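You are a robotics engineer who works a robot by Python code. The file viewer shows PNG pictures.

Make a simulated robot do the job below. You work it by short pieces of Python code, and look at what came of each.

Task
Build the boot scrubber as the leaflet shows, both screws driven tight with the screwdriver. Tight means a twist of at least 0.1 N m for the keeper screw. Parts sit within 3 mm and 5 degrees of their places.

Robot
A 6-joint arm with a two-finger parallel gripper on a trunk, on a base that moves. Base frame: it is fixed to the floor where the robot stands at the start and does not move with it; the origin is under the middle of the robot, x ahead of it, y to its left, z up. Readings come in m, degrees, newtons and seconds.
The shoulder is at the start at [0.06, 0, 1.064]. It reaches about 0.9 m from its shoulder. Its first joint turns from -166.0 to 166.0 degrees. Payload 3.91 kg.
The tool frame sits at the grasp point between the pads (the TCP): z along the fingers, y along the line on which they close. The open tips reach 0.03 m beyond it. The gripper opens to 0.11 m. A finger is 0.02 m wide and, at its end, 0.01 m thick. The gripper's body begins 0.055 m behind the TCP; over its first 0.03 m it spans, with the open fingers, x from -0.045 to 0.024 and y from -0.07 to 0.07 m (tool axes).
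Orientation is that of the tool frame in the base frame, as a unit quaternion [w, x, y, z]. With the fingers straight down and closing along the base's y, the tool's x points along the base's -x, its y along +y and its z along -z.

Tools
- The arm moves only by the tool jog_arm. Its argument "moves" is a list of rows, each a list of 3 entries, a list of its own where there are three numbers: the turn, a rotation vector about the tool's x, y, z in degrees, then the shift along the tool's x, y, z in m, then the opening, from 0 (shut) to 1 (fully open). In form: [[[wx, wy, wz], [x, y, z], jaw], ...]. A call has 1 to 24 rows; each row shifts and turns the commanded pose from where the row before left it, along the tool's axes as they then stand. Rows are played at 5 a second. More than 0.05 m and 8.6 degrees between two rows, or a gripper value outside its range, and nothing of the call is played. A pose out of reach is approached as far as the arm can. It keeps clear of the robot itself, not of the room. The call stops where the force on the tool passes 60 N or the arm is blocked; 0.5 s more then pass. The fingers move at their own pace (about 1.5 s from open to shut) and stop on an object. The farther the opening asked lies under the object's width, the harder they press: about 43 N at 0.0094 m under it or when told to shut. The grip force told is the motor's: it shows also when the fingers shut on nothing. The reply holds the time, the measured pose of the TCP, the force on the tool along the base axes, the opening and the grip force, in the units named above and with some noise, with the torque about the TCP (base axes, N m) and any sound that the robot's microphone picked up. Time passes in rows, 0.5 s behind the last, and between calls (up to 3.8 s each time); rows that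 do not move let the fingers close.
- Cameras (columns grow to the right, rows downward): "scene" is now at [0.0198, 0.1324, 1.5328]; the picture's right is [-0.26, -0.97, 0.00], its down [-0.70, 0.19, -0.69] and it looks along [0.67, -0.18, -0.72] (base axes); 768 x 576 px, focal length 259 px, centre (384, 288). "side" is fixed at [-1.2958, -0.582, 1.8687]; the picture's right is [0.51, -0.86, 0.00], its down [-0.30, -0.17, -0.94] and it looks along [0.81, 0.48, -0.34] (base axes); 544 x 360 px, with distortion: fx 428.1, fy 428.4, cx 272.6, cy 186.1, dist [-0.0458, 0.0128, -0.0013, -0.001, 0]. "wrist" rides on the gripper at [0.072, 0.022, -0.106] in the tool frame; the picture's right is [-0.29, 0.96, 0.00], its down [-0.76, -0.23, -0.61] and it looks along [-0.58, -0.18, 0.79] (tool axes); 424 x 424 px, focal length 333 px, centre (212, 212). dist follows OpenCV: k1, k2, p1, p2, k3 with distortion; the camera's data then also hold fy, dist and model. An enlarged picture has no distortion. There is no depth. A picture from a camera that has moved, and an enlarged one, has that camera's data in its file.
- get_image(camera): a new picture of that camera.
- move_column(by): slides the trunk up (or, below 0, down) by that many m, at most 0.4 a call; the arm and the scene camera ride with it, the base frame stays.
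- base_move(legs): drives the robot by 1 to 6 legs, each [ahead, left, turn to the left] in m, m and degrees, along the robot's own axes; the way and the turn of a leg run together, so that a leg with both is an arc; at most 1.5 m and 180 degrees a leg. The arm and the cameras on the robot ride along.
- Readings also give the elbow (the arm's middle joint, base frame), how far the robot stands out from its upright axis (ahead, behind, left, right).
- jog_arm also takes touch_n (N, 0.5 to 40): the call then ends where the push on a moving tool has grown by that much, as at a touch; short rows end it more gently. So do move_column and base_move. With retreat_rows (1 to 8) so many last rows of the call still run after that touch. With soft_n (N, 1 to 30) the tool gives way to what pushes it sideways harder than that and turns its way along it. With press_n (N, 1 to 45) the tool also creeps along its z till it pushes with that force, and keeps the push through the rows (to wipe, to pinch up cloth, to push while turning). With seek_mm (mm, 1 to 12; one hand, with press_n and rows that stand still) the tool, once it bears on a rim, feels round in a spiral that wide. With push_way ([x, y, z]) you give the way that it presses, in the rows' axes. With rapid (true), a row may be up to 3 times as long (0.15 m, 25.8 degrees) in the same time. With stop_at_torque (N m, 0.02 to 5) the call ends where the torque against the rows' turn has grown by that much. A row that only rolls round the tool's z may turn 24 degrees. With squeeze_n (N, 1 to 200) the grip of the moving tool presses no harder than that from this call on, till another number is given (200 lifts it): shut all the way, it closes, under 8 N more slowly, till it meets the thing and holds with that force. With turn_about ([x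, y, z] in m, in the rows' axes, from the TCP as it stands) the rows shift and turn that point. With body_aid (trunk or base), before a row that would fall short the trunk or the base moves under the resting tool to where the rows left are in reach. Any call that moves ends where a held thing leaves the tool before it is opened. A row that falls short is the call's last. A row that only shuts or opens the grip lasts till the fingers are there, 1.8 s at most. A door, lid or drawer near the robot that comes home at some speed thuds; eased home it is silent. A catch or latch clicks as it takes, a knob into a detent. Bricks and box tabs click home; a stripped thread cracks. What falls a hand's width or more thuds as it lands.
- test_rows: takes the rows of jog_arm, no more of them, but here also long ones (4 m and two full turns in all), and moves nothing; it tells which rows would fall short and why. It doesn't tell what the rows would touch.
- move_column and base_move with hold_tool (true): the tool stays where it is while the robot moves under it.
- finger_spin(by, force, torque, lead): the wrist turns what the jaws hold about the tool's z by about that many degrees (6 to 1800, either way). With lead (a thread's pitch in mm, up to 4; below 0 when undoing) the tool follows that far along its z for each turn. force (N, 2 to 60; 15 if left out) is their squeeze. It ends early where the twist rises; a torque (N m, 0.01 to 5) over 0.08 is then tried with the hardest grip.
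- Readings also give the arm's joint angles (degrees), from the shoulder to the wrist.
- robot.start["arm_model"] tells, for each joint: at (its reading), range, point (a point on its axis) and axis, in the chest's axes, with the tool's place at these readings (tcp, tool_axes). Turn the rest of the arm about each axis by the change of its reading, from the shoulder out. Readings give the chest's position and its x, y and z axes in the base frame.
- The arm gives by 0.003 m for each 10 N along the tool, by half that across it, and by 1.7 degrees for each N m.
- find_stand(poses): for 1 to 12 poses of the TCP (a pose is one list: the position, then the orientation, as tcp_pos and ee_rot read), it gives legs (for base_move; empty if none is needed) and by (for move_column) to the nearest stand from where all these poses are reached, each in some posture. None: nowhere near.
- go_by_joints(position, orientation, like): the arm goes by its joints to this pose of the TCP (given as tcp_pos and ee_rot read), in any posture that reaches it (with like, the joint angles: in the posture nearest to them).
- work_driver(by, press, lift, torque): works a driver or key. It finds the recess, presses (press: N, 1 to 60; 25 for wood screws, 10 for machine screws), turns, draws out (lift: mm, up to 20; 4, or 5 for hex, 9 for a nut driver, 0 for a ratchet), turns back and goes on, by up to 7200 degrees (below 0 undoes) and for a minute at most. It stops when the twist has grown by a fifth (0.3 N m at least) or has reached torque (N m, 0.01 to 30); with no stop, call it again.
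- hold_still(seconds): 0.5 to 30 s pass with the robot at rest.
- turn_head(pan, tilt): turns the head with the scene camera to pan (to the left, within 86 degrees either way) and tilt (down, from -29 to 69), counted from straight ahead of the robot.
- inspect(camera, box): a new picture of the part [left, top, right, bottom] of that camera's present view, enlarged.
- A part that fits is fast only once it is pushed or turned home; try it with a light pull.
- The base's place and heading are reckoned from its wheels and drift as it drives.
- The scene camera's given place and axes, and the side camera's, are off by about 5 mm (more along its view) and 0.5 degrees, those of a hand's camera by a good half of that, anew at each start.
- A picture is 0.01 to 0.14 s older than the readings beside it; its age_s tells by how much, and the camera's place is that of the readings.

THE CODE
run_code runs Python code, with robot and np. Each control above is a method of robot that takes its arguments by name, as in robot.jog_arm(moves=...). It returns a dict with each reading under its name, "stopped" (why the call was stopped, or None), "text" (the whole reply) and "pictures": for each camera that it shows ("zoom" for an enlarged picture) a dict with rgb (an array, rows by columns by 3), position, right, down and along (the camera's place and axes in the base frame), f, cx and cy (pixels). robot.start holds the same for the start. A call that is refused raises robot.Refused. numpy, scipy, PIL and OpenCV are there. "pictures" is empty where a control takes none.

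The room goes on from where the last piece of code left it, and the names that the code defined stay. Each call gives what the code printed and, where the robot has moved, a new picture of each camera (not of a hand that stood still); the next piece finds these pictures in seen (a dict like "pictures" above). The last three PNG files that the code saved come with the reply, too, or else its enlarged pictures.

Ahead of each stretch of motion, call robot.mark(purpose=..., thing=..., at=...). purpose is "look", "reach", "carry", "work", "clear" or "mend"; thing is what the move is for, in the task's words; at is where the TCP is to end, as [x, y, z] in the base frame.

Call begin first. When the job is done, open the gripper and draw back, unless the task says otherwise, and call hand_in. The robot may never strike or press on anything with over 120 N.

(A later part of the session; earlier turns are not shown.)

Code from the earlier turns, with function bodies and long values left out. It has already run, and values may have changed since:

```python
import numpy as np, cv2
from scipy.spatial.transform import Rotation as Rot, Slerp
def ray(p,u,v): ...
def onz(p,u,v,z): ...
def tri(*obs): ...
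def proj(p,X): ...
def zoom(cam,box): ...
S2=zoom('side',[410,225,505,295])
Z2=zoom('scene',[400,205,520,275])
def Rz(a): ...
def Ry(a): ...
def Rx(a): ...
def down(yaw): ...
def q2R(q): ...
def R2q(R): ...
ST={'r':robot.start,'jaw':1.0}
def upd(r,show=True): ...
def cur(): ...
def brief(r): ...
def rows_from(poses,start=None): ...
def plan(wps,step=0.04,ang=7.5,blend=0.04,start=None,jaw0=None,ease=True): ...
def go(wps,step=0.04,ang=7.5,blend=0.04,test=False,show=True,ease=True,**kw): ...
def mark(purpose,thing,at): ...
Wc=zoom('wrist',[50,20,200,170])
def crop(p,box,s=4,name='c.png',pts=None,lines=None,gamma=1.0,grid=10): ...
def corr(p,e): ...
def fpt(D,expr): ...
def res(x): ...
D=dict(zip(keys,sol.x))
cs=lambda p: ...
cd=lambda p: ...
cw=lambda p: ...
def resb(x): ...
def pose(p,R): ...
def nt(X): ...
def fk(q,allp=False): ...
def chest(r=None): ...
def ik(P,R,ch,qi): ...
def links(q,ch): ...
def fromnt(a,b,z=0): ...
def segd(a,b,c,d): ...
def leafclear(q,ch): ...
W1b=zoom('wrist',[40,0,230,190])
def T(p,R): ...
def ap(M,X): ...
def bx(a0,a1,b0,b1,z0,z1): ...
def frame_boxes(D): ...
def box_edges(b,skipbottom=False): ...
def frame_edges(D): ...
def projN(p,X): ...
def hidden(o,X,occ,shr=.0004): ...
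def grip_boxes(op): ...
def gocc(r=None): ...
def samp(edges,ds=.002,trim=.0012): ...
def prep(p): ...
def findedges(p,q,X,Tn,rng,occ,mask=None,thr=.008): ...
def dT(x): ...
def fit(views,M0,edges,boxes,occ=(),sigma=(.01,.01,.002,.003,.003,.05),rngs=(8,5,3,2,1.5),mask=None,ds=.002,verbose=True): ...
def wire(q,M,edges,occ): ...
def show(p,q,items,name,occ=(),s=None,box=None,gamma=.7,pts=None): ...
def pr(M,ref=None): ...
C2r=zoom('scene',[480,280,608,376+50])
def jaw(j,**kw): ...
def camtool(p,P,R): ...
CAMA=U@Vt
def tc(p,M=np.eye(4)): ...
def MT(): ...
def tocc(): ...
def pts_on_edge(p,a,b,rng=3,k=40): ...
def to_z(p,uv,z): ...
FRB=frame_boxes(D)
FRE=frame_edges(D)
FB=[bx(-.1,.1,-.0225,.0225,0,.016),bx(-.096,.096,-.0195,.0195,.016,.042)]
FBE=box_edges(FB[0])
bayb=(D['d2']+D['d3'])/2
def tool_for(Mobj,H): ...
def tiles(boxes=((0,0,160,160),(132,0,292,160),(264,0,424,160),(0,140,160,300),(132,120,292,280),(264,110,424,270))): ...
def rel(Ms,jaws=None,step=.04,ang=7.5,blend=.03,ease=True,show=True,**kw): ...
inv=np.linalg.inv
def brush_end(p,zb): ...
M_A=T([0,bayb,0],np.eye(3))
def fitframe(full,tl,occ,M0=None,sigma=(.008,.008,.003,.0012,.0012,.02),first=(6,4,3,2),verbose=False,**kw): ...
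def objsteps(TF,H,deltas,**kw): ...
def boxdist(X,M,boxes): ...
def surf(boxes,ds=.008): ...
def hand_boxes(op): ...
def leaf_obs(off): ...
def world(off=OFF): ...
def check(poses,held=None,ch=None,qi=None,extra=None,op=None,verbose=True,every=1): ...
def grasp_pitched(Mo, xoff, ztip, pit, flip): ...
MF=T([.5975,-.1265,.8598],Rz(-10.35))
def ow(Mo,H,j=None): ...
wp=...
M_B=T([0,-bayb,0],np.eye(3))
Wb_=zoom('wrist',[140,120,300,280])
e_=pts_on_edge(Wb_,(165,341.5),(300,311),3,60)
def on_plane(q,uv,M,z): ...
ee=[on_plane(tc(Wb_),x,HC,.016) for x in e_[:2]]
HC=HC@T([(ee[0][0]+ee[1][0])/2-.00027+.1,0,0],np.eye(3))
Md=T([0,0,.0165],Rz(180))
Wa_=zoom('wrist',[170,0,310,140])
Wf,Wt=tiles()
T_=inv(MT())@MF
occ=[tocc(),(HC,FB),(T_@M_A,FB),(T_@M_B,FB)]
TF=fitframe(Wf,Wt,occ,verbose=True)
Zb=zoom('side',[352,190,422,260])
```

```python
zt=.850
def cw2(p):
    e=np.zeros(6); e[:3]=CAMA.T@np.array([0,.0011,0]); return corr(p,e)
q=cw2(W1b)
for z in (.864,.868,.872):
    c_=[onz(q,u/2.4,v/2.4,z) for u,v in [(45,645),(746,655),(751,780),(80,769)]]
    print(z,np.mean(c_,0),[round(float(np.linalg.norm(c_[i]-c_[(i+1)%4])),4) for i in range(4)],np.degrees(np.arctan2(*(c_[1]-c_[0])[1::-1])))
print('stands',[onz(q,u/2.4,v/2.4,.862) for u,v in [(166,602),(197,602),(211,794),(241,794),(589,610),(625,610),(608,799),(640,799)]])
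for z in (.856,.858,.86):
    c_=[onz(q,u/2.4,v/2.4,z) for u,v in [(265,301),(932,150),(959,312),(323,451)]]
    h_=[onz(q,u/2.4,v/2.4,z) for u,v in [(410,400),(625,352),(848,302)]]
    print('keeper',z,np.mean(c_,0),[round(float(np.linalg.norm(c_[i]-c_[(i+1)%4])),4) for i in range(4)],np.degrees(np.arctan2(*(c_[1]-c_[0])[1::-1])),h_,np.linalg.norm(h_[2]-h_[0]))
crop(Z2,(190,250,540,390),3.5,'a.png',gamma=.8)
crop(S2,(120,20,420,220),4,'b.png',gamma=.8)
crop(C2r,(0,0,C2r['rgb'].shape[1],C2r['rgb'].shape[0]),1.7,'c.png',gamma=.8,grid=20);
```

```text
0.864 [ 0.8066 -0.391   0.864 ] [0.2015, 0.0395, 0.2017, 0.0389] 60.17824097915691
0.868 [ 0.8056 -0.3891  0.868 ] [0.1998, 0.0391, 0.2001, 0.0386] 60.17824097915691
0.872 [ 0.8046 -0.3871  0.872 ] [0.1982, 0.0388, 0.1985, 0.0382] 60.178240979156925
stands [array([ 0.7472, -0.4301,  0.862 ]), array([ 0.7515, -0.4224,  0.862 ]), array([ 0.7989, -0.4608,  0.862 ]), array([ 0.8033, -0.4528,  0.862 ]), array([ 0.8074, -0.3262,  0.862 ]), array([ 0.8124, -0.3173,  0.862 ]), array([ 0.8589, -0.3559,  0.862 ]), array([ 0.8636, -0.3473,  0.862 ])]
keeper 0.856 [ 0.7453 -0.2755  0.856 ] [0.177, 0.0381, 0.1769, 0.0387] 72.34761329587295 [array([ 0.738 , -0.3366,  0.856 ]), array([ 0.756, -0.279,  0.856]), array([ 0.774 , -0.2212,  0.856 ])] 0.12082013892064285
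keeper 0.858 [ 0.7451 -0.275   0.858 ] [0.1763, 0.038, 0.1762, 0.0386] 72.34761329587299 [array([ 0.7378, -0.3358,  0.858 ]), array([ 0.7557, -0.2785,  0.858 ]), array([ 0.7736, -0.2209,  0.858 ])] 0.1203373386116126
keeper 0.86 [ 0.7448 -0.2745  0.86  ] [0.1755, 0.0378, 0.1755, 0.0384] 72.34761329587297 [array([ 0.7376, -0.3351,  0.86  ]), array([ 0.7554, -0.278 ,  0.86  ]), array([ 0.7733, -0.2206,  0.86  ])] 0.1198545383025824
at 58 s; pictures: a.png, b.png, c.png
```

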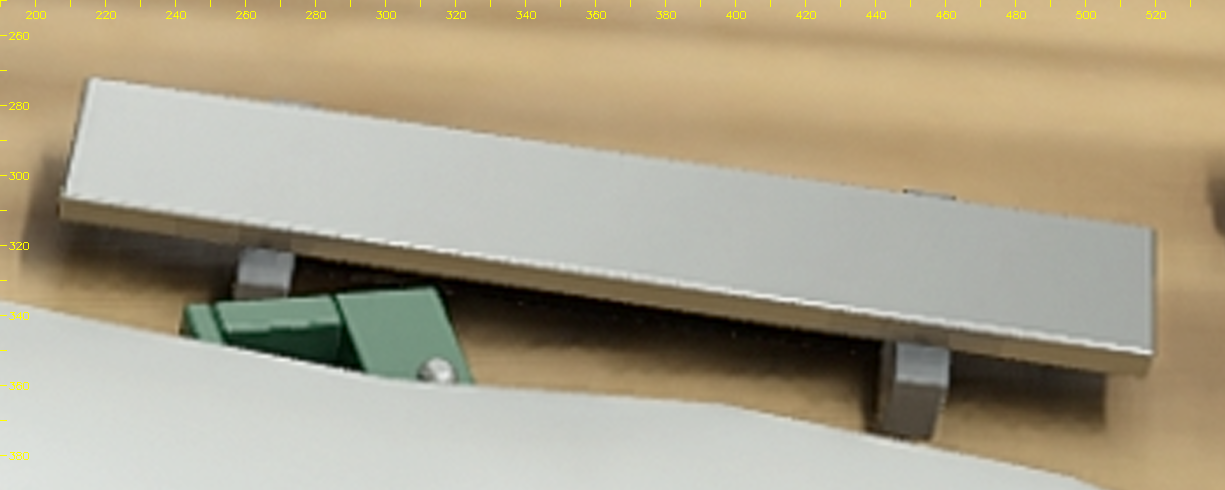

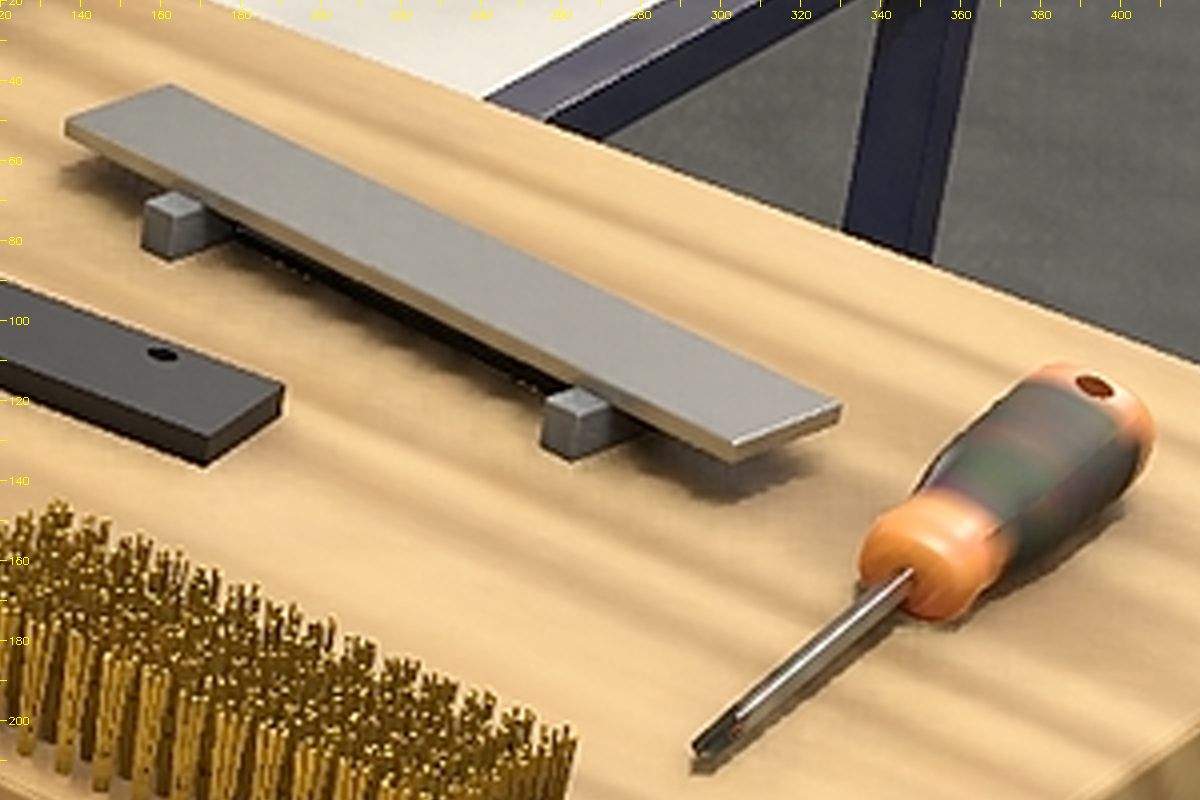

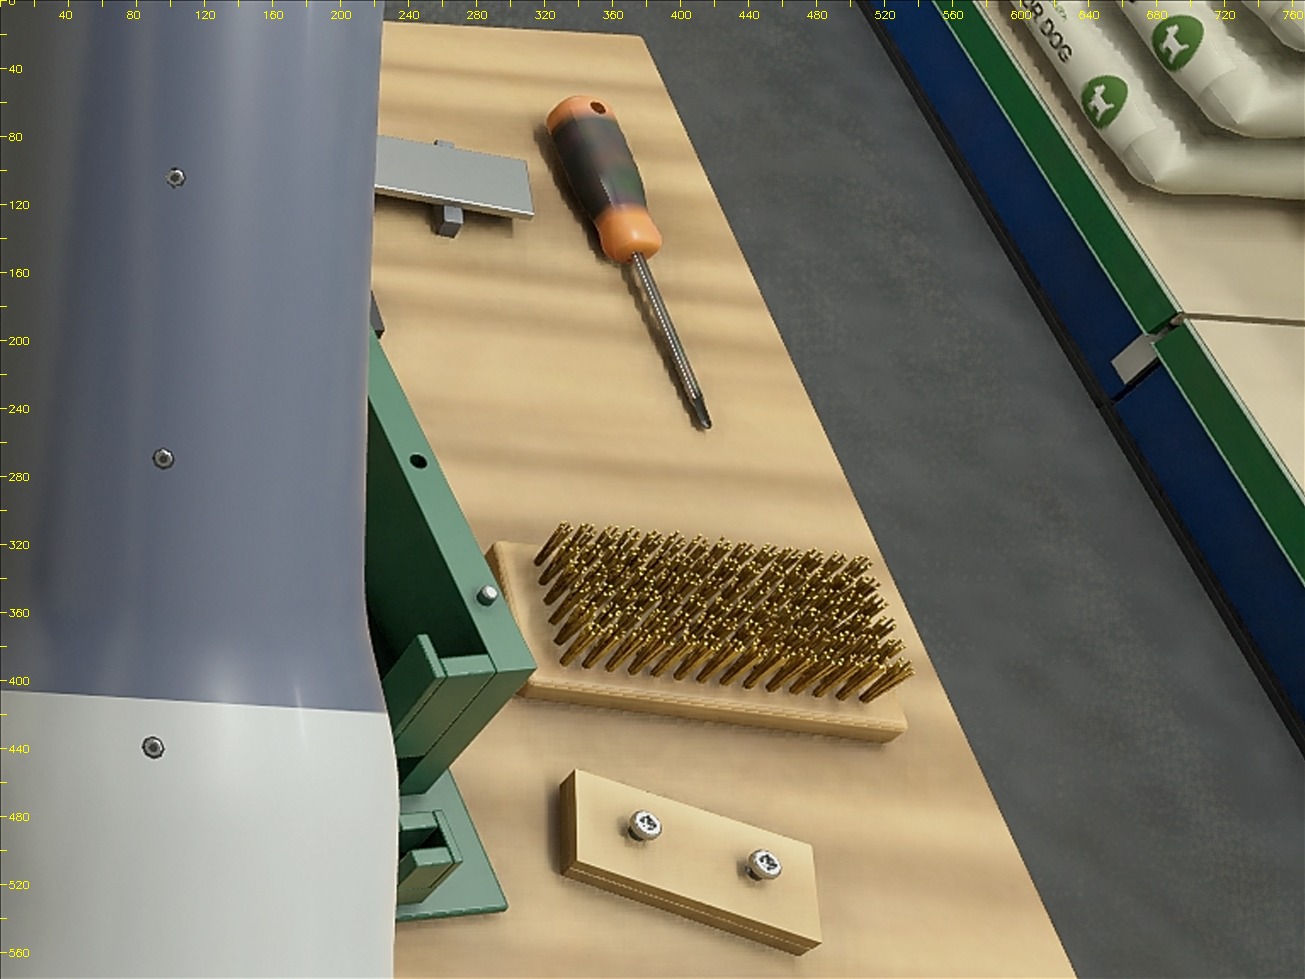

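```python
q=cs(C2r); dz=.003
pts=[onz(q,u/1.7,v/1.7,zt+.017+dz) for u,v in [(495,541),(526,683),(909,722)]]; print(pts,np.linalg.norm(pts[1]-pts[0]),np.linalg.norm(pts[2]-pts[1]),np.degrees(np.arctan2(*(pts[1]-pts[2])[1::-1])),(pts[0]+pts[2])/2)
q=cw2(Wc)
pts=[onz(q,u,v,zt+.017) for u,v in [(25,277),(370,243),(388,383)]]; print(pts,np.linalg.norm(pts[1]-pts[0]),np.linalg.norm(pts[2]-pts[1]),np.degrees(np.arctan2(*(pts[1]-pts[0])[1::-1])),(pts[0]+pts[2])/2)
SB=[bx(-.08,.08,-.035,.035,0,.018),bx(-.068,.068,-.031,.031,.018,.048)]
MSL=T([.649,.322,zt],Rz(72.2)); MSR=T([.487,-.378,zt],Rz(64))
BL=[bx(-.1,.1,-.0195,.0195,0,.006)]; MBL=T([.8056,-.389,.862],Rz(60.2))
# blade grasp: tool x toward the blade's +x
pgb,Rgb=grasp_pitched(MBL,.04,-.005,0,True); HBL=inv(T(pgb,Rgb))@MBL; print(pr(HBL))
Rb_=np.array([[0,1,0],[0,0,-1],[-1,0,0]]).T.astype(float)   # blade axes in frame: x=+b, y=down, z=-a
def bladeM(z,da=0,db=0): return T([D['pa']+.003+da,db,z+.0195],Rb_)
p,R=tool_for(MF@bladeM(.03),HBL); print(p,R)
def sideM(s,z): # s=+1 left wall; brush x=+a, z toward the middle
    zz=np.array([0,-s,0.]);xx=np.array([1.,0,0]); return T([0,s*((D['Wi']+D['Ci'])/2+.009),z+.035],np.array([xx,np.cross(zz,xx),zz]).T)
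pgl,Rgl=grasp_pitched(MSL,0,.031,66,True); HSL=inv(T(pgl,Rgl))@MSL
pgr,Rgr=grasp_pitched(MSR,0,.031,66,True)
tg={'blade':(tool_for(MF@bladeM(.03),HBL),[10,70,0,120,0,-90,90]),'pickL':((pgl,Rgl),[-10,60,0,60,70,70,90]),'pickR':((pgr,Rgr),[50,60,0,60,70,70,90]),
    'insL':(tool_for(MF@sideM(1,.085),HSL),[10,60,0,120,0,-80,-90]),'insR':(tool_for(MF@sideM(-1,.085),HSL),[10,60,0,120,0,-80,90]),'topL':(tool_for(MF@sideM(1,.14),HSL),[10,60,0,120,0,-80,-90])}
for st in [(-.09,.028,1.144),(-.09,-.08,1.144),(-.06,-.08,1.064),(-.09,-.08,1.064),(-.09,-.03,1.044),(-.12,-.1,1.064)]:
    print(st)
    for k,((p,R),qi) in tg.items():
        q_,er=ik(p,R,(np.array(st),np.eye(3)),qi); print('   ',k,q_.round(0),round(er,1))
```

```text
[array([ 0.5769, -0.3282,  0.87  ]), array([ 0.5148, -0.2998,  0.87  ]), array([ 0.4562, -0.4463,  0.87  ])] 0.06833580447988132 0.15777191994599202 68.2171357097949 [ 0.5166 -0.3872  0.87  ]
[array([ 0.4513, -0.4438,  0.867 ]), array([ 0.5126, -0.2996,  0.867 ]), array([ 0.5751, -0.3283,  0.867 ])] 0.15667956350598033 0.06877644334714093 66.96996326226925 [ 0.5132 -0.3861  0.867 ]
(array([-40.,   0.,  25.]), array([180.,   0.,  -0.]))
[ 0.4646 -0.0616  0.9093] [[ 0.1797 -0.      0.9837]
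 [ 0.9837 -0.     -0.1797]
 [ 0.      1.      0.    ]]
(-0.09, 0.028, 1.144)
    blade [ 10.  79.   0. 105.   0. -94.  90.] 0.0
    pickL [-8. 87.  0. 38. 83. 56. 63.] 0.0
    pickR [ 55. 102.   0.   2.  58. 102.  64.] 37.5
    insL [ 18.  69.   0.  88. -34. -70. -77.] 0.0
    insR [ 13.  69.   0.  88.  23. -69.  81.] 0.0
    topL [ 18.  61.   0.  91. -35. -67. -75.] 0.0
(-0.09, -0.08, 1.144)
    blade [-11.  79.   0. 105.  21. -94.  91.] 0.0
    pickL [-18.  91.   0.  27.  82.  48.  72.] 0.0
    pickR [49. 92.  0. 26. 58. 97. 55.] 0.0
    insL [  4.  68.   0.  92. -18. -71. -84.] 0.0
    insR [ -1.  69.   0.  90.  38. -73.  77.] 0.0
    topL [  4.  60.   0.  95. -19. -66. -82.] 0.0
(-0.06, -0.08, 1.064)
    blade [-12.  65.   0. 118.  22. -93.  91.] 0.0
    pickL [-19.  76.   0.  46.  85.  47.  68.] 0.0
    pickR [51. 78.  0. 41. 57. 98. 53.] 0.0
    insL [  4.  54.   0. 102. -19. -68. -83.] 0.0
    insR [ -2.  55.   0. 101.  38. -71.  75.] 0.0
    topL [  4.  46.   0. 104. -20. -61. -80.] 0.0
(-0.09, -0.08, 1.064)
    blade [-11.  65.   0. 113.  21. -88.  89.] 0.0
    pickL [-18.  81.   0.  35.  80.  49.  76.] 0.0
    pickR [49. 82.  0. 33. 58. 99. 57.] 0.0
    insL [  4.  56.   0.  96. -19. -64. -81.] 0.0
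    insR [ -1.  56.   0.  95.  39. -67.  73.] 0.0
    topL [  3.  48.   0.  98. -20. -58. -79.] 0.0
(-0.09, -0.03, 1.044)
    blade [ -1.  61.   0. 116.  12. -87.  89.] 0.0
    pickL [-14.  76.   0.  41.  80.  52.  73.] 0.0
    pickR [ 52.  90.   0.  12.  60. 108.  67.] 0.0
    insL [ 10.  54.   0.  96. -27. -62. -77.] 0.0
    insR [  5.  54.   0.  96.  33. -63.  74.] 0.0
    topL [ 10.  46.   0.  97. -29. -56. -73.] 0.0
(-0.12, -0.1, 1.064)
    blade [-13.  65.   0. 108.  24. -83.  87.] 0.0
    pickL [-19.  90.   0.  16.  71.  51.  89.] 0.0
    pickR [46. 83.  0. 31. 60. 97. 60.] 0.0
    insL [  1.  58.   0.  90. -17. -60. -81.] 0.0
    insR [ -4.  59.   0.  89.  43. -65.  68.] 0.0
    topL [  1.  50.   0.  92. -18. -54. -79.] 0.0
at 58 s; pictures: none, as the robot has not moved
```

```python
P,R=cur()
wp=[(P+[.01,0,.07],None,.42),(P+[.07,-.05,.15],Slerp([0,1],Rot.from_matrix([R,Rgb]))(.25).as_matrix(),.5),(pgb+[0,0.02,.13],Rgb,.58),(pgb+[0,0,.065],Rgb,.58)]
Q=check(plan(wp,blend=.05,jaw0=.41))
mark('clear','floor brush 3',P+[0,0,.07])
r=jaw(0.41)
r=go([(P+[0,0,.03],None,.41)],ease=False,step=.015,show=False)
if not r['stopped']:
    mark('reach','blade',pgb)
    r=go(wp,blend=.05)
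Wf,Wt=tiles()
BLE=box_edges(BL[0]); H_=inv(MT())@MBL
show(Wf,tc(Wf),[(H_,BLE,BL)],'a.png',occ=[tocc()])
Zb=zoom('side',[352,190,422,260]);crop(Zb,(100,150,400,350),3.3,'c.png',gamma=.6);
```

```text
rows 21 ik err max 0.0 J min [ 25.  46.   0.  45.  -8.  68. -11.] max [40. 67.  0. 86.  2. 89. 81.] end [40. 67.  0. 45. -0. 68. 80.] maxstep 7.0
   {('hand', 'frame'): (0.031, 0)}
t 59.0 tcp [0.6685, -0.1402, 0.9159] rpy [ -0.2  30.  -10.4] F [-0.8, -1.2, -0.1] T [0.0, -0.01, -0.01] open 0.0453 grip 0.0 stopped None
   J [25.5, 55.4, 0.0, 85.9, -8.4, 67.9, -10.2] base [0.2851, 0.0445, -0.1] chest z 1.1434
   > mean force: [0.13, -0.02, -0.19]
   > joints allow a turn about the tool's z of: [180.0, -160.0]
t 65.3 tcp [0.8294, -0.3537, 0.9541] rpy [   0.1    0.1 -119.4] F [0.1, 0.3, -0.6] T [-0.02, 0.0, -0.01] open 0.0642 grip 0.0 stopped None
   J [39.4, 67.3, 0.0, 44.4, 0.1, 68.3, 79.7] base [0.2851, 0.0445, -0.1] chest z 1.1434
   > joints allow a turn about the tool's z of: [90.0, -250.0]
at 65 s; pictures: scene, wrist, side, a.png, c.png
```

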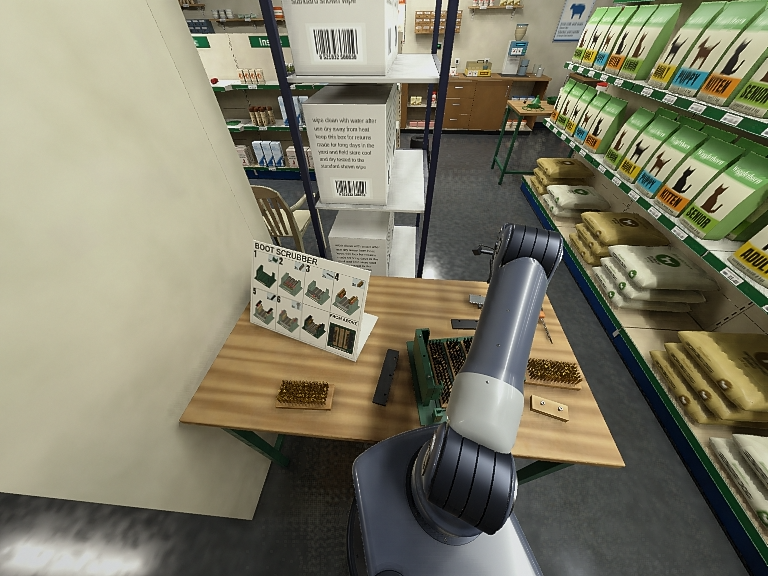

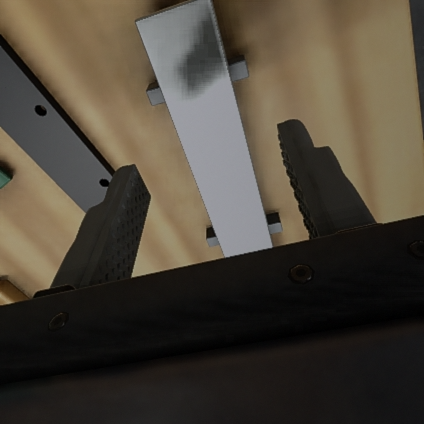

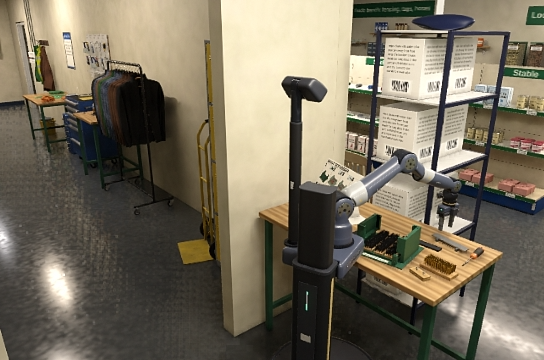

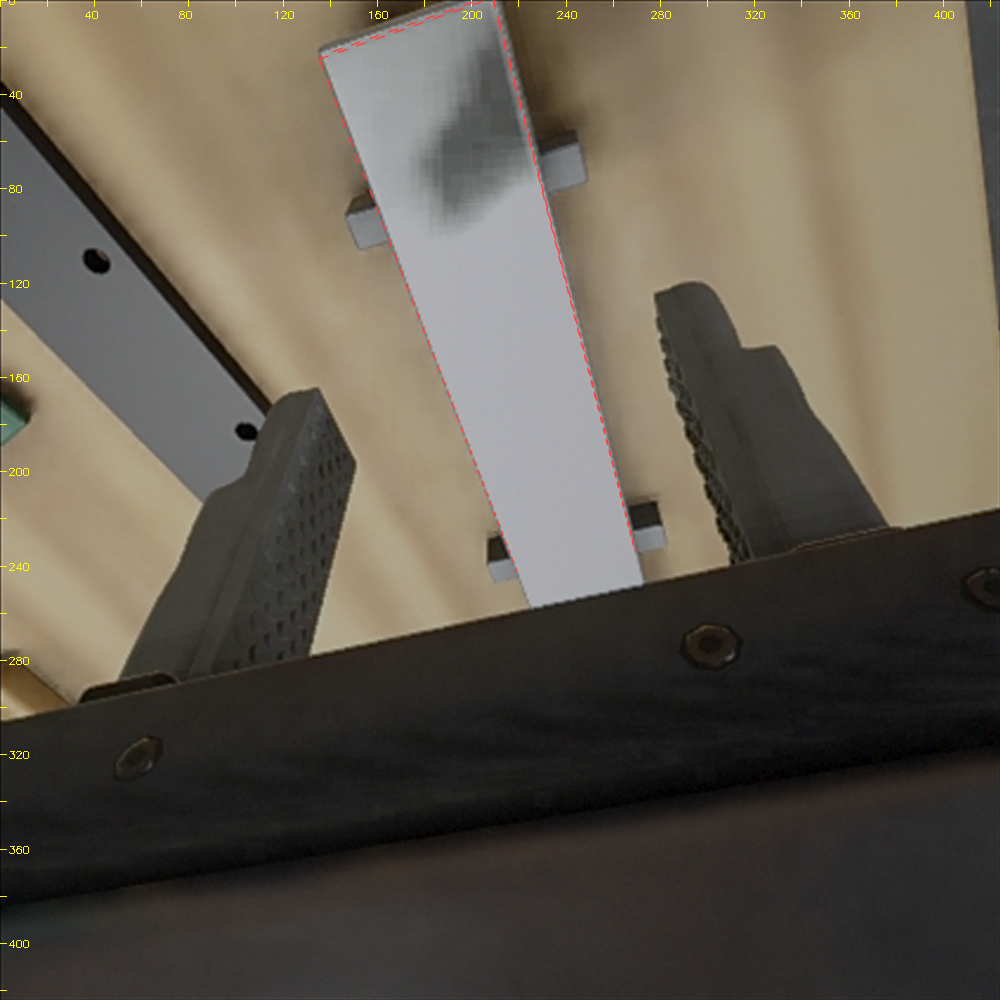

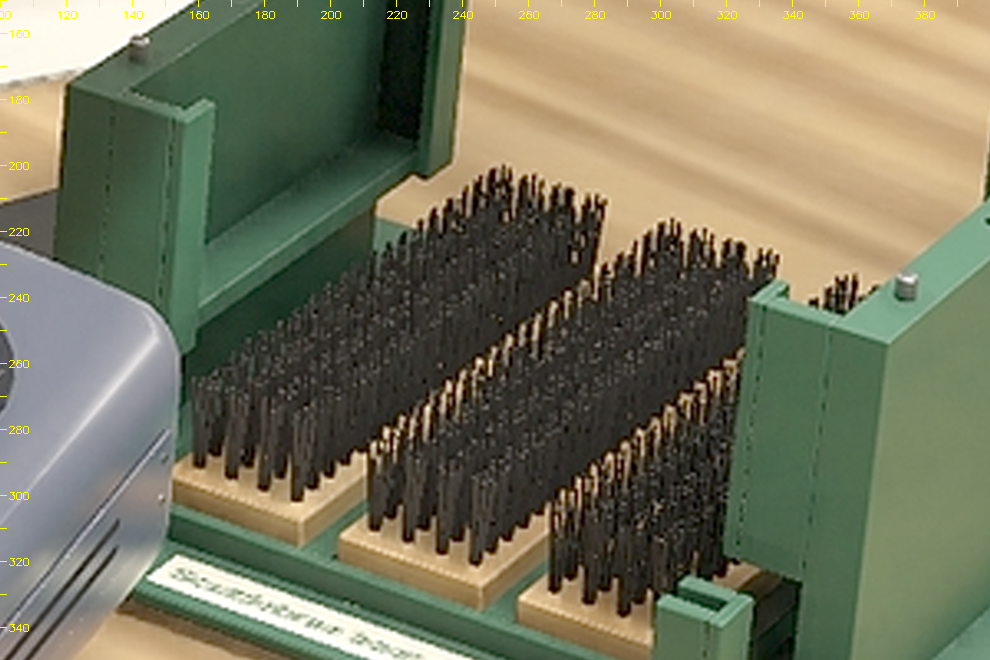

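```python
BL=[bx(-.1,.1,-.02,.02,0,.006)]; BLE=box_edges(BL[0])
H1=fit([(Wf,tc(Wf))],H_,BLE,BL,occ=[tocc()],sigma=(.005,.005,.004,.002,.002,.02),rngs=(4,3,2))
H1=fit([(p,tc(p)) for p in Wt],H1,BLE,BL,occ=[tocc()],sigma=(.005,.005,.004,.002,.002,.02),rngs=(4,3,2))
print(pr(H1),pr(MT()@H1))
for u,v in [(147,92),(152,106),(249,77),(247,60),(209,247),(283,232)]: print(on_plane(tc(Wf),(u,v),H1,0))
show(Wt[1],tc(Wt[1]),[(H1,BLE,BL)],'a.png',occ=[tocc()]);
```

```text
fit n 266 med 0.22 d mm [ 0.57  0.14 -3.86] deg [ 0.01  0.   -0.32]
fit n 359 med 0.26 d mm [-0.04  0.38 -2.1 ] deg [0.08 0.05 0.13]
(array([-42.1,  -4. ,  98. ]), array([-179.86,   -0.16,    0.56])) (array([ 805.4, -388.3,  856. ]), array([ 0.09,  0.06, 60.01]))
[0.0636 0.0301 0.    ]
[0.0548 0.0306 0.    ]
[ 0.0546 -0.0309  0.    ]
[ 0.0641 -0.0318  0.    ]
[-0.0696  0.0311 -0.    ]
[-0.0708 -0.031   0.    ]
at 65 s; pictures: a.png
```

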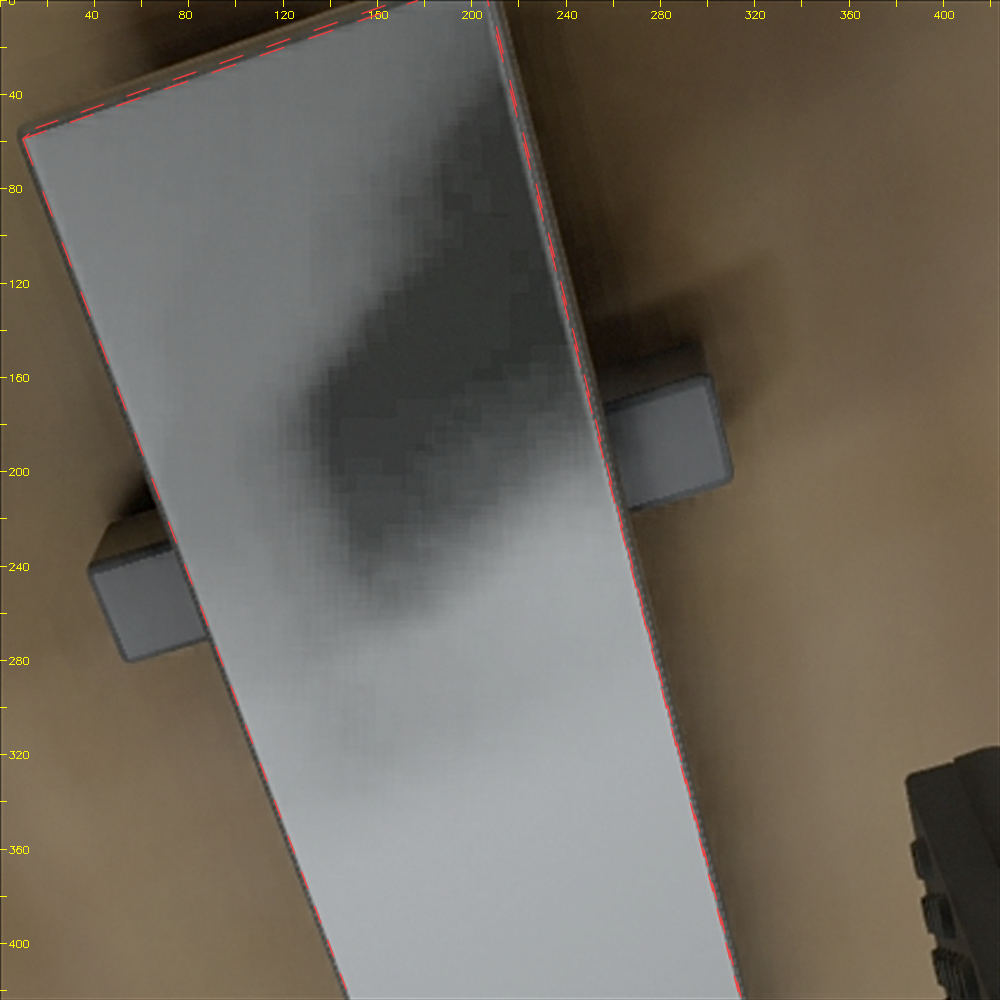

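```python
p=Wt[1]; zz=.0917-.0055
a_=onz(tc(p),7.5,56,zz); b_=onz(tc(p),146,423,zz); c_=onz(tc(p),216,0,zz); d_=onz(tc(p),316,423,zz); e_=onz(tc(p),100,15.5,zz+.005)
print(a_,b_,c_,d_,e_)
yawe=np.degrees(np.arctan2((a_+c_-b_-d_)[1],(a_+c_-b_-d_)[0])); yc=(a_[1]+b_[1]+c_[1]+d_[1])/4; print(yawe,yc)
dx=e_[0]-.06
r=rel([T([dx,yc,.03],Rz(yawe)),T([dx,yc,.0917-.025],Rz(yawe))],jaws=[.56,.52],step=.02,blend=.01)
r=jaw(0.2)
Wf,Wt=tiles(); Wa_=zoom('wrist',[95,0,255,160])
HBL=T([-.04,0,.025],Rx(180))
show(Wf,tc(Wf),[(HBL,BLE,BL)],'a.png',occ=[tocc()]);show(Wa_,tc(Wa_),[(HBL,BLE,BL)],'b.png',occ=[tocc()]);
```

```text
[ 0.0591 -0.0218  0.0862] [-0.0228 -0.0229  0.0862] [0.0561 0.0188 0.0862] [-0.0349  0.0169  0.0862] [ 0.0598 -0.0032  0.0912]
1.0359696461940608 -0.002248115827623091
t 66.8 tcp [0.8272, -0.3535, 0.8864] rpy [   0.1    0.4 -120.7] F [-0.4, 0.1, 0.0] T [0.02, 0.01, 0.0] open 0.0578 grip 0.0 stopped None
   J [39.5, 73.5, 0.0, 44.5, 0.3, 61.9, 80.8] base [0.2851, 0.0445, -0.1] chest z 1.1442
   > joints allow a turn about the tool's z of: [90.0, -250.0]
t 67.5 tcp [0.8272, -0.3532, 0.8864] rpy [   0.    -0.2 -120.6] F [-0.9, -0.1, -0.5] T [-0.08, 0.03, 0.03] open 0.0396 grip 43.0 stopped None
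   J [39.4, 73.4, 0.0, 44.6, -0.1, 61.7, 81.1] base [0.2851, 0.0445, -0.1] chest z 1.1442
   > mean force: [-0.07, -0.36, 0.25]
   > joints allow a turn about the tool's z of: [90.0, -250.0]
at 68 s; pictures: scene, wrist, side, a.png, b.png
```

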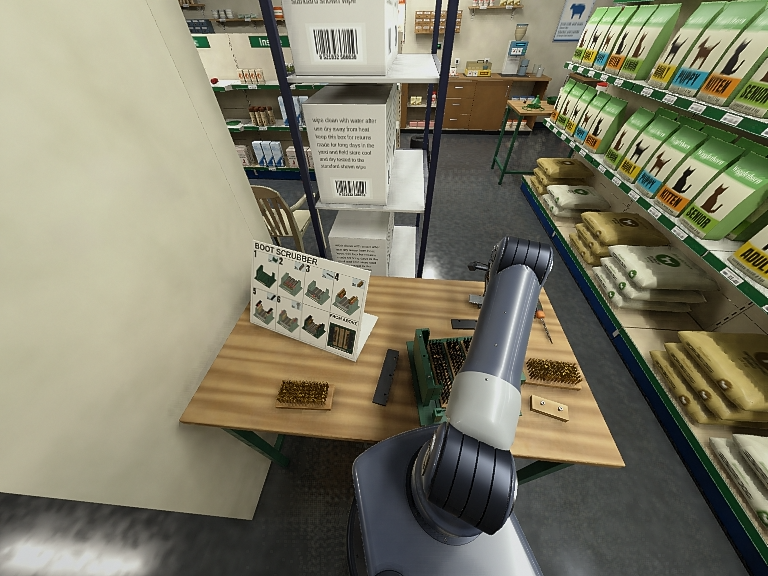

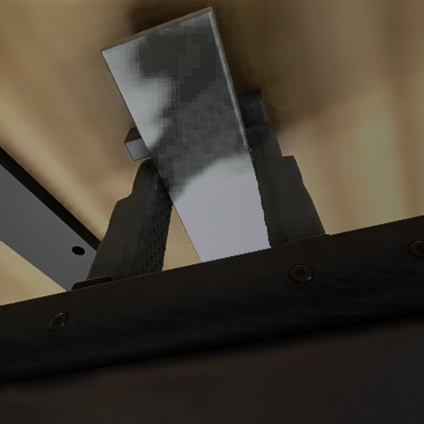

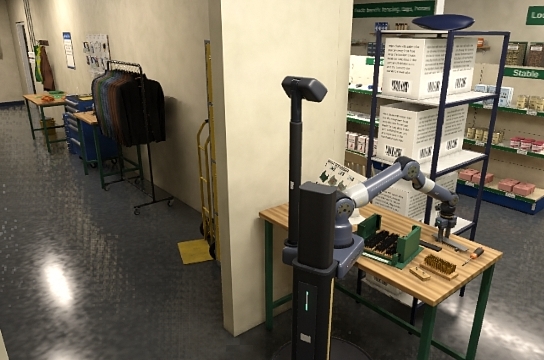

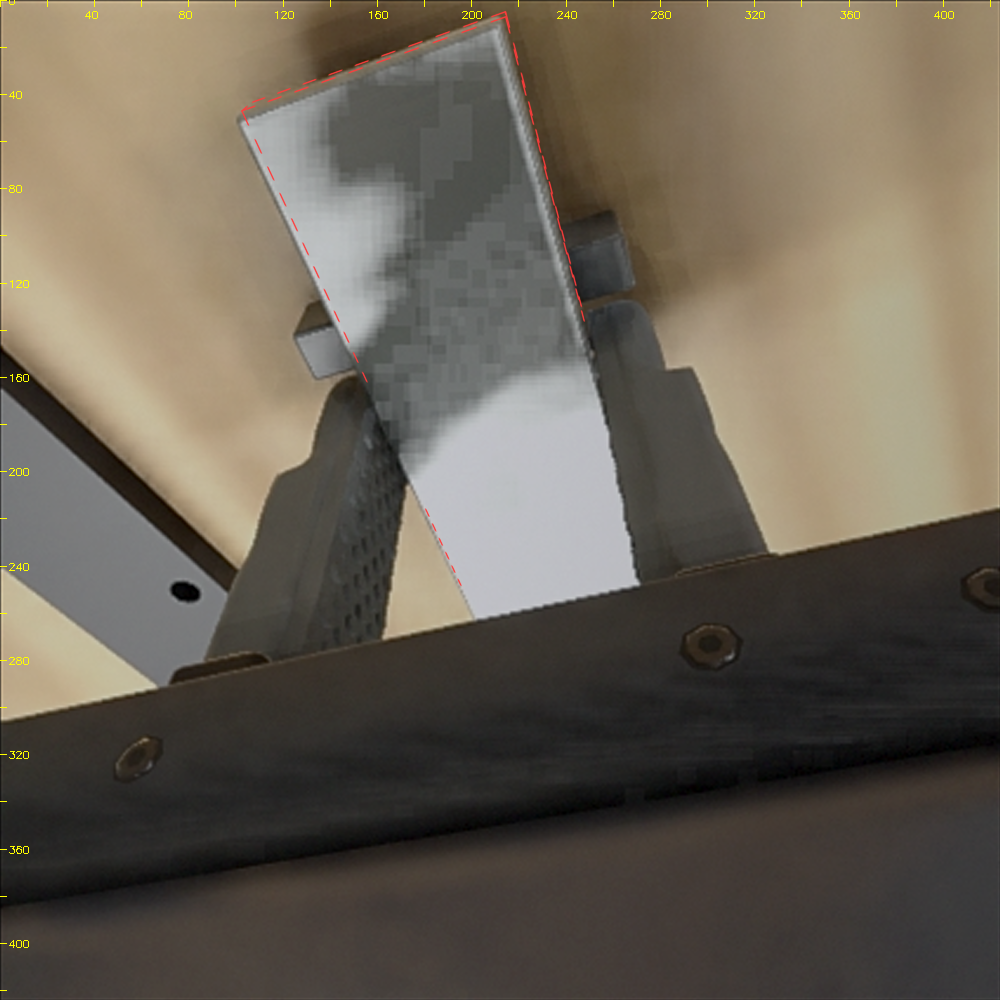

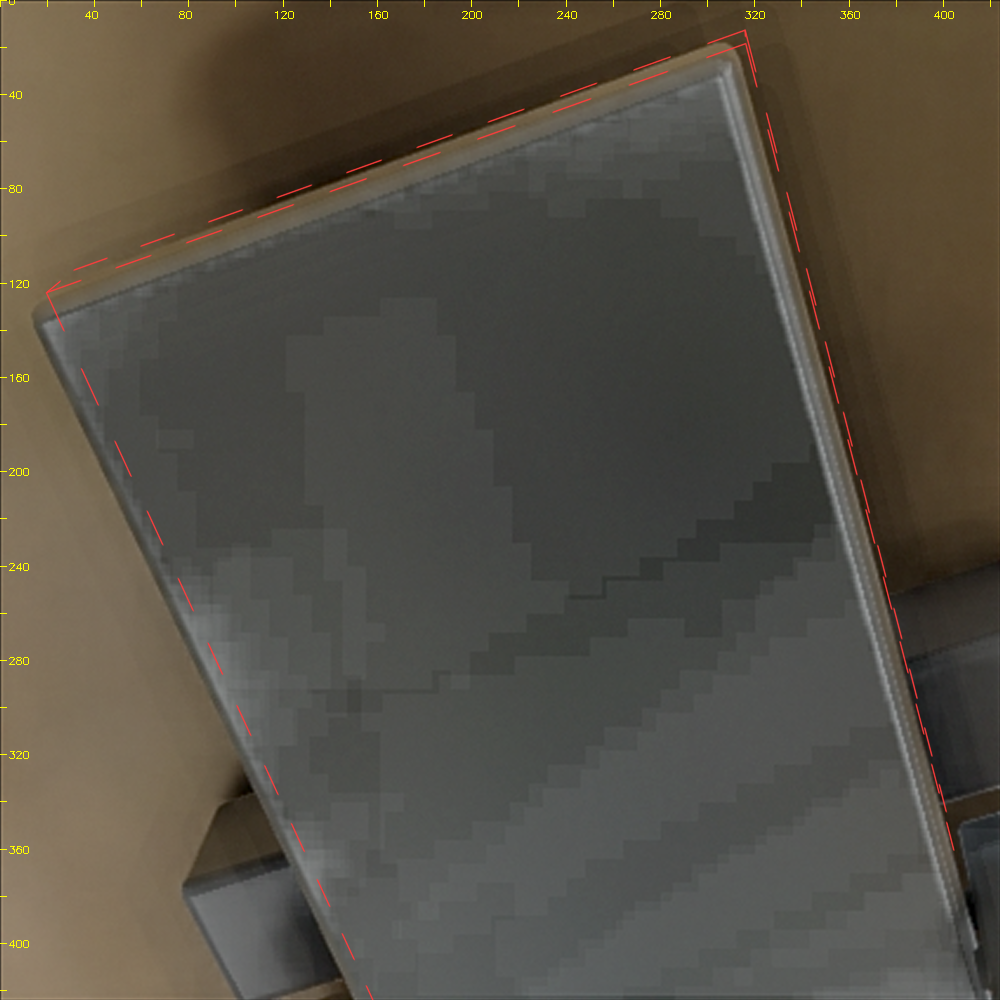

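```python
def blade_outline(p,z=.0184):
    eL=pts_on_edge(p,(20,147),(140,405),4,60); eR=pts_on_edge(p,(320,50),(395,320),4,60); eN=pts_on_edge(p,(45,111),(290,22.5),4,60)
    print('L',to_z(p,eL[0],z+.0005),to_z(p,eL[1],z+.0005),round(eL[2],2),'R',to_z(p,eR[0],z+.005),to_z(p,eR[1],z+.005),round(eR[2],2),'N',to_z(p,eN[0],z+.005),to_z(p,eN[1],z+.005),round(eN[2],2))
    return eL,eR,eN
BO0=blade_outline(Wa_); WBL0=Wa_; WBLf0=Wf
P,R=cur()
mark('carry','blade',tool_for(MF@bladeM(.03),HBL)[0])
r=go([(P+[0,0,.06],None),(P+[-.02,0.03,.19],down(-112))],step=.035)
print(ST['r']['contact_force'])
Wa_=zoom('wrist',[95,0,255,160]); blade_outline(Wa_)
if r['opening']>.035 and not r['stopped']:
    r=upd(robot.base_move(legs=[[-0.345,-0.125,0]]))
```

```text
L [ 0.0575 -0.0214  0.0189] [ 0.0184 -0.0212  0.0189] 0.11 R [0.0561 0.0194 0.0234] [0.0183 0.0197 0.0234] 0.08 N [ 0.0598 -0.0175  0.0234] [0.0601 0.0166 0.0234] 0.07
t 69.5 tcp [0.8056, -0.3238, 1.0762] rpy [  -0.1    0.2 -112.2] F [-0.3, -0.2, -4.0] T [0.16, -0.03, 0.03] open 0.0396 grip 42.6 stopped None
   J [38.6, 52.2, 0.0, 51.4, 0.2, 76.5, 73.4] base [0.2851, 0.0445, -0.1] chest z 1.1442
   > joints allow a turn about the tool's z of: [100.0, -240.0]
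[-0.3, -0.2, -4.0]
L [ 0.0575 -0.021   0.0189] [ 0.0185 -0.0207  0.0189] 0.05 R [0.0561 0.0194 0.0234] [0.0183 0.0196 0.0234] 0.05 N [ 0.0597 -0.0175  0.0234] [0.06   0.0166 0.0234] 0.04
t 71.9 tcp [0.4605, -0.4541, 1.0772] rpy [  -0.1    0.1 -112.4] F [0.5, -0.4, -3.5] T [0.15, -0.03, 0.0] open 0.0396 grip 43.3 stopped None
   J [38.6, 52.2, 0.0, 51.3, 0.2, 76.5, 73.5] base [-0.0586, -0.0805, -0.4] chest z 1.1428
at 72 s; pictures: scene, wrist, side, 237_zoom.png
```

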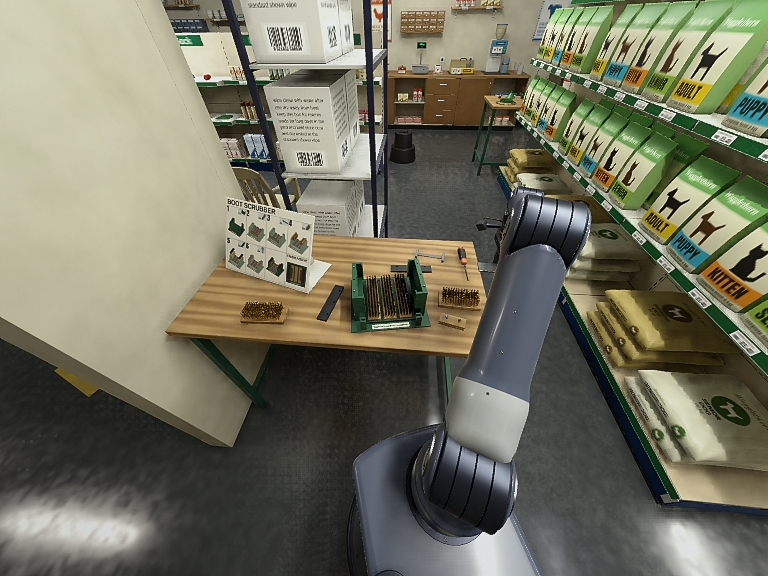

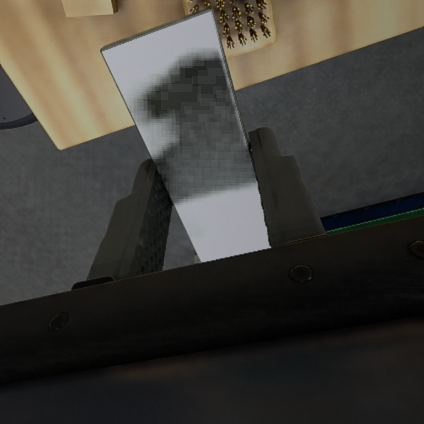

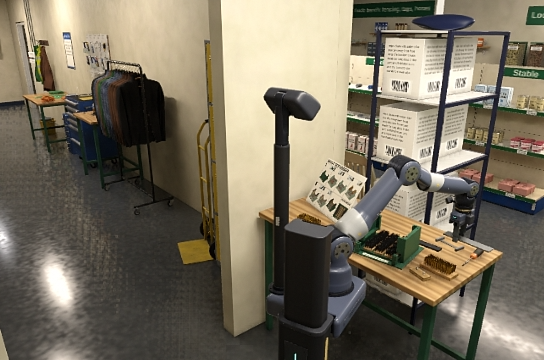

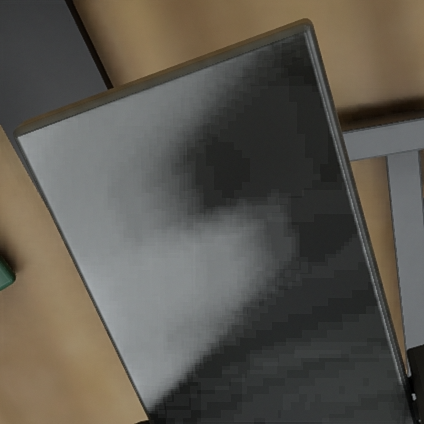

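```python
C3=seen['scene']
C3f=zoom('scene',[338,252,448,337]); C3l=zoom('scene',[225,275,353,345]); C3r=zoom('scene',[425,270,497,340]); C3d=zoom('scene',[400,232,490,290])
FBS=[(T([0,b_,0],np.eye(3)),FB) for b_ in (-bayb,0,bayb)]
MFs=T([D['cx'],D['cy'],D['z0']],Rz(D['yaw']))
m=fit([(C3f,cs(C3f))],MFs,FRE,FRB,occ=[(MFs@M_,B_) for M_,B_ in FBS],sigma=(.01,.01,.0005,.001,.001,.02),rngs=(10,7,5,3,2,1.5))
print(pr(m))
show(C3f,cs(C3f),[(m,FRE,FRB)]+[(m@M_,FBE,B_) for M_,B_ in FBS],'a.png')
crop(C3l,(0,0,768,576),1.4,'b.png',grid=20); crop(C3r,(0,0,768,576),1.4,'c.png',grid=20);
```

```text
fit n 1553 med 0.29 d mm [ 0.61 -5.4  -1.48] deg [ 0.07 -0.03  0.06]
(array([ 592. , -133.2,  860.1]), array([  0.07,  -0.03, -10.17]))
at 72 s; pictures: a.png, b.png, c.png
```

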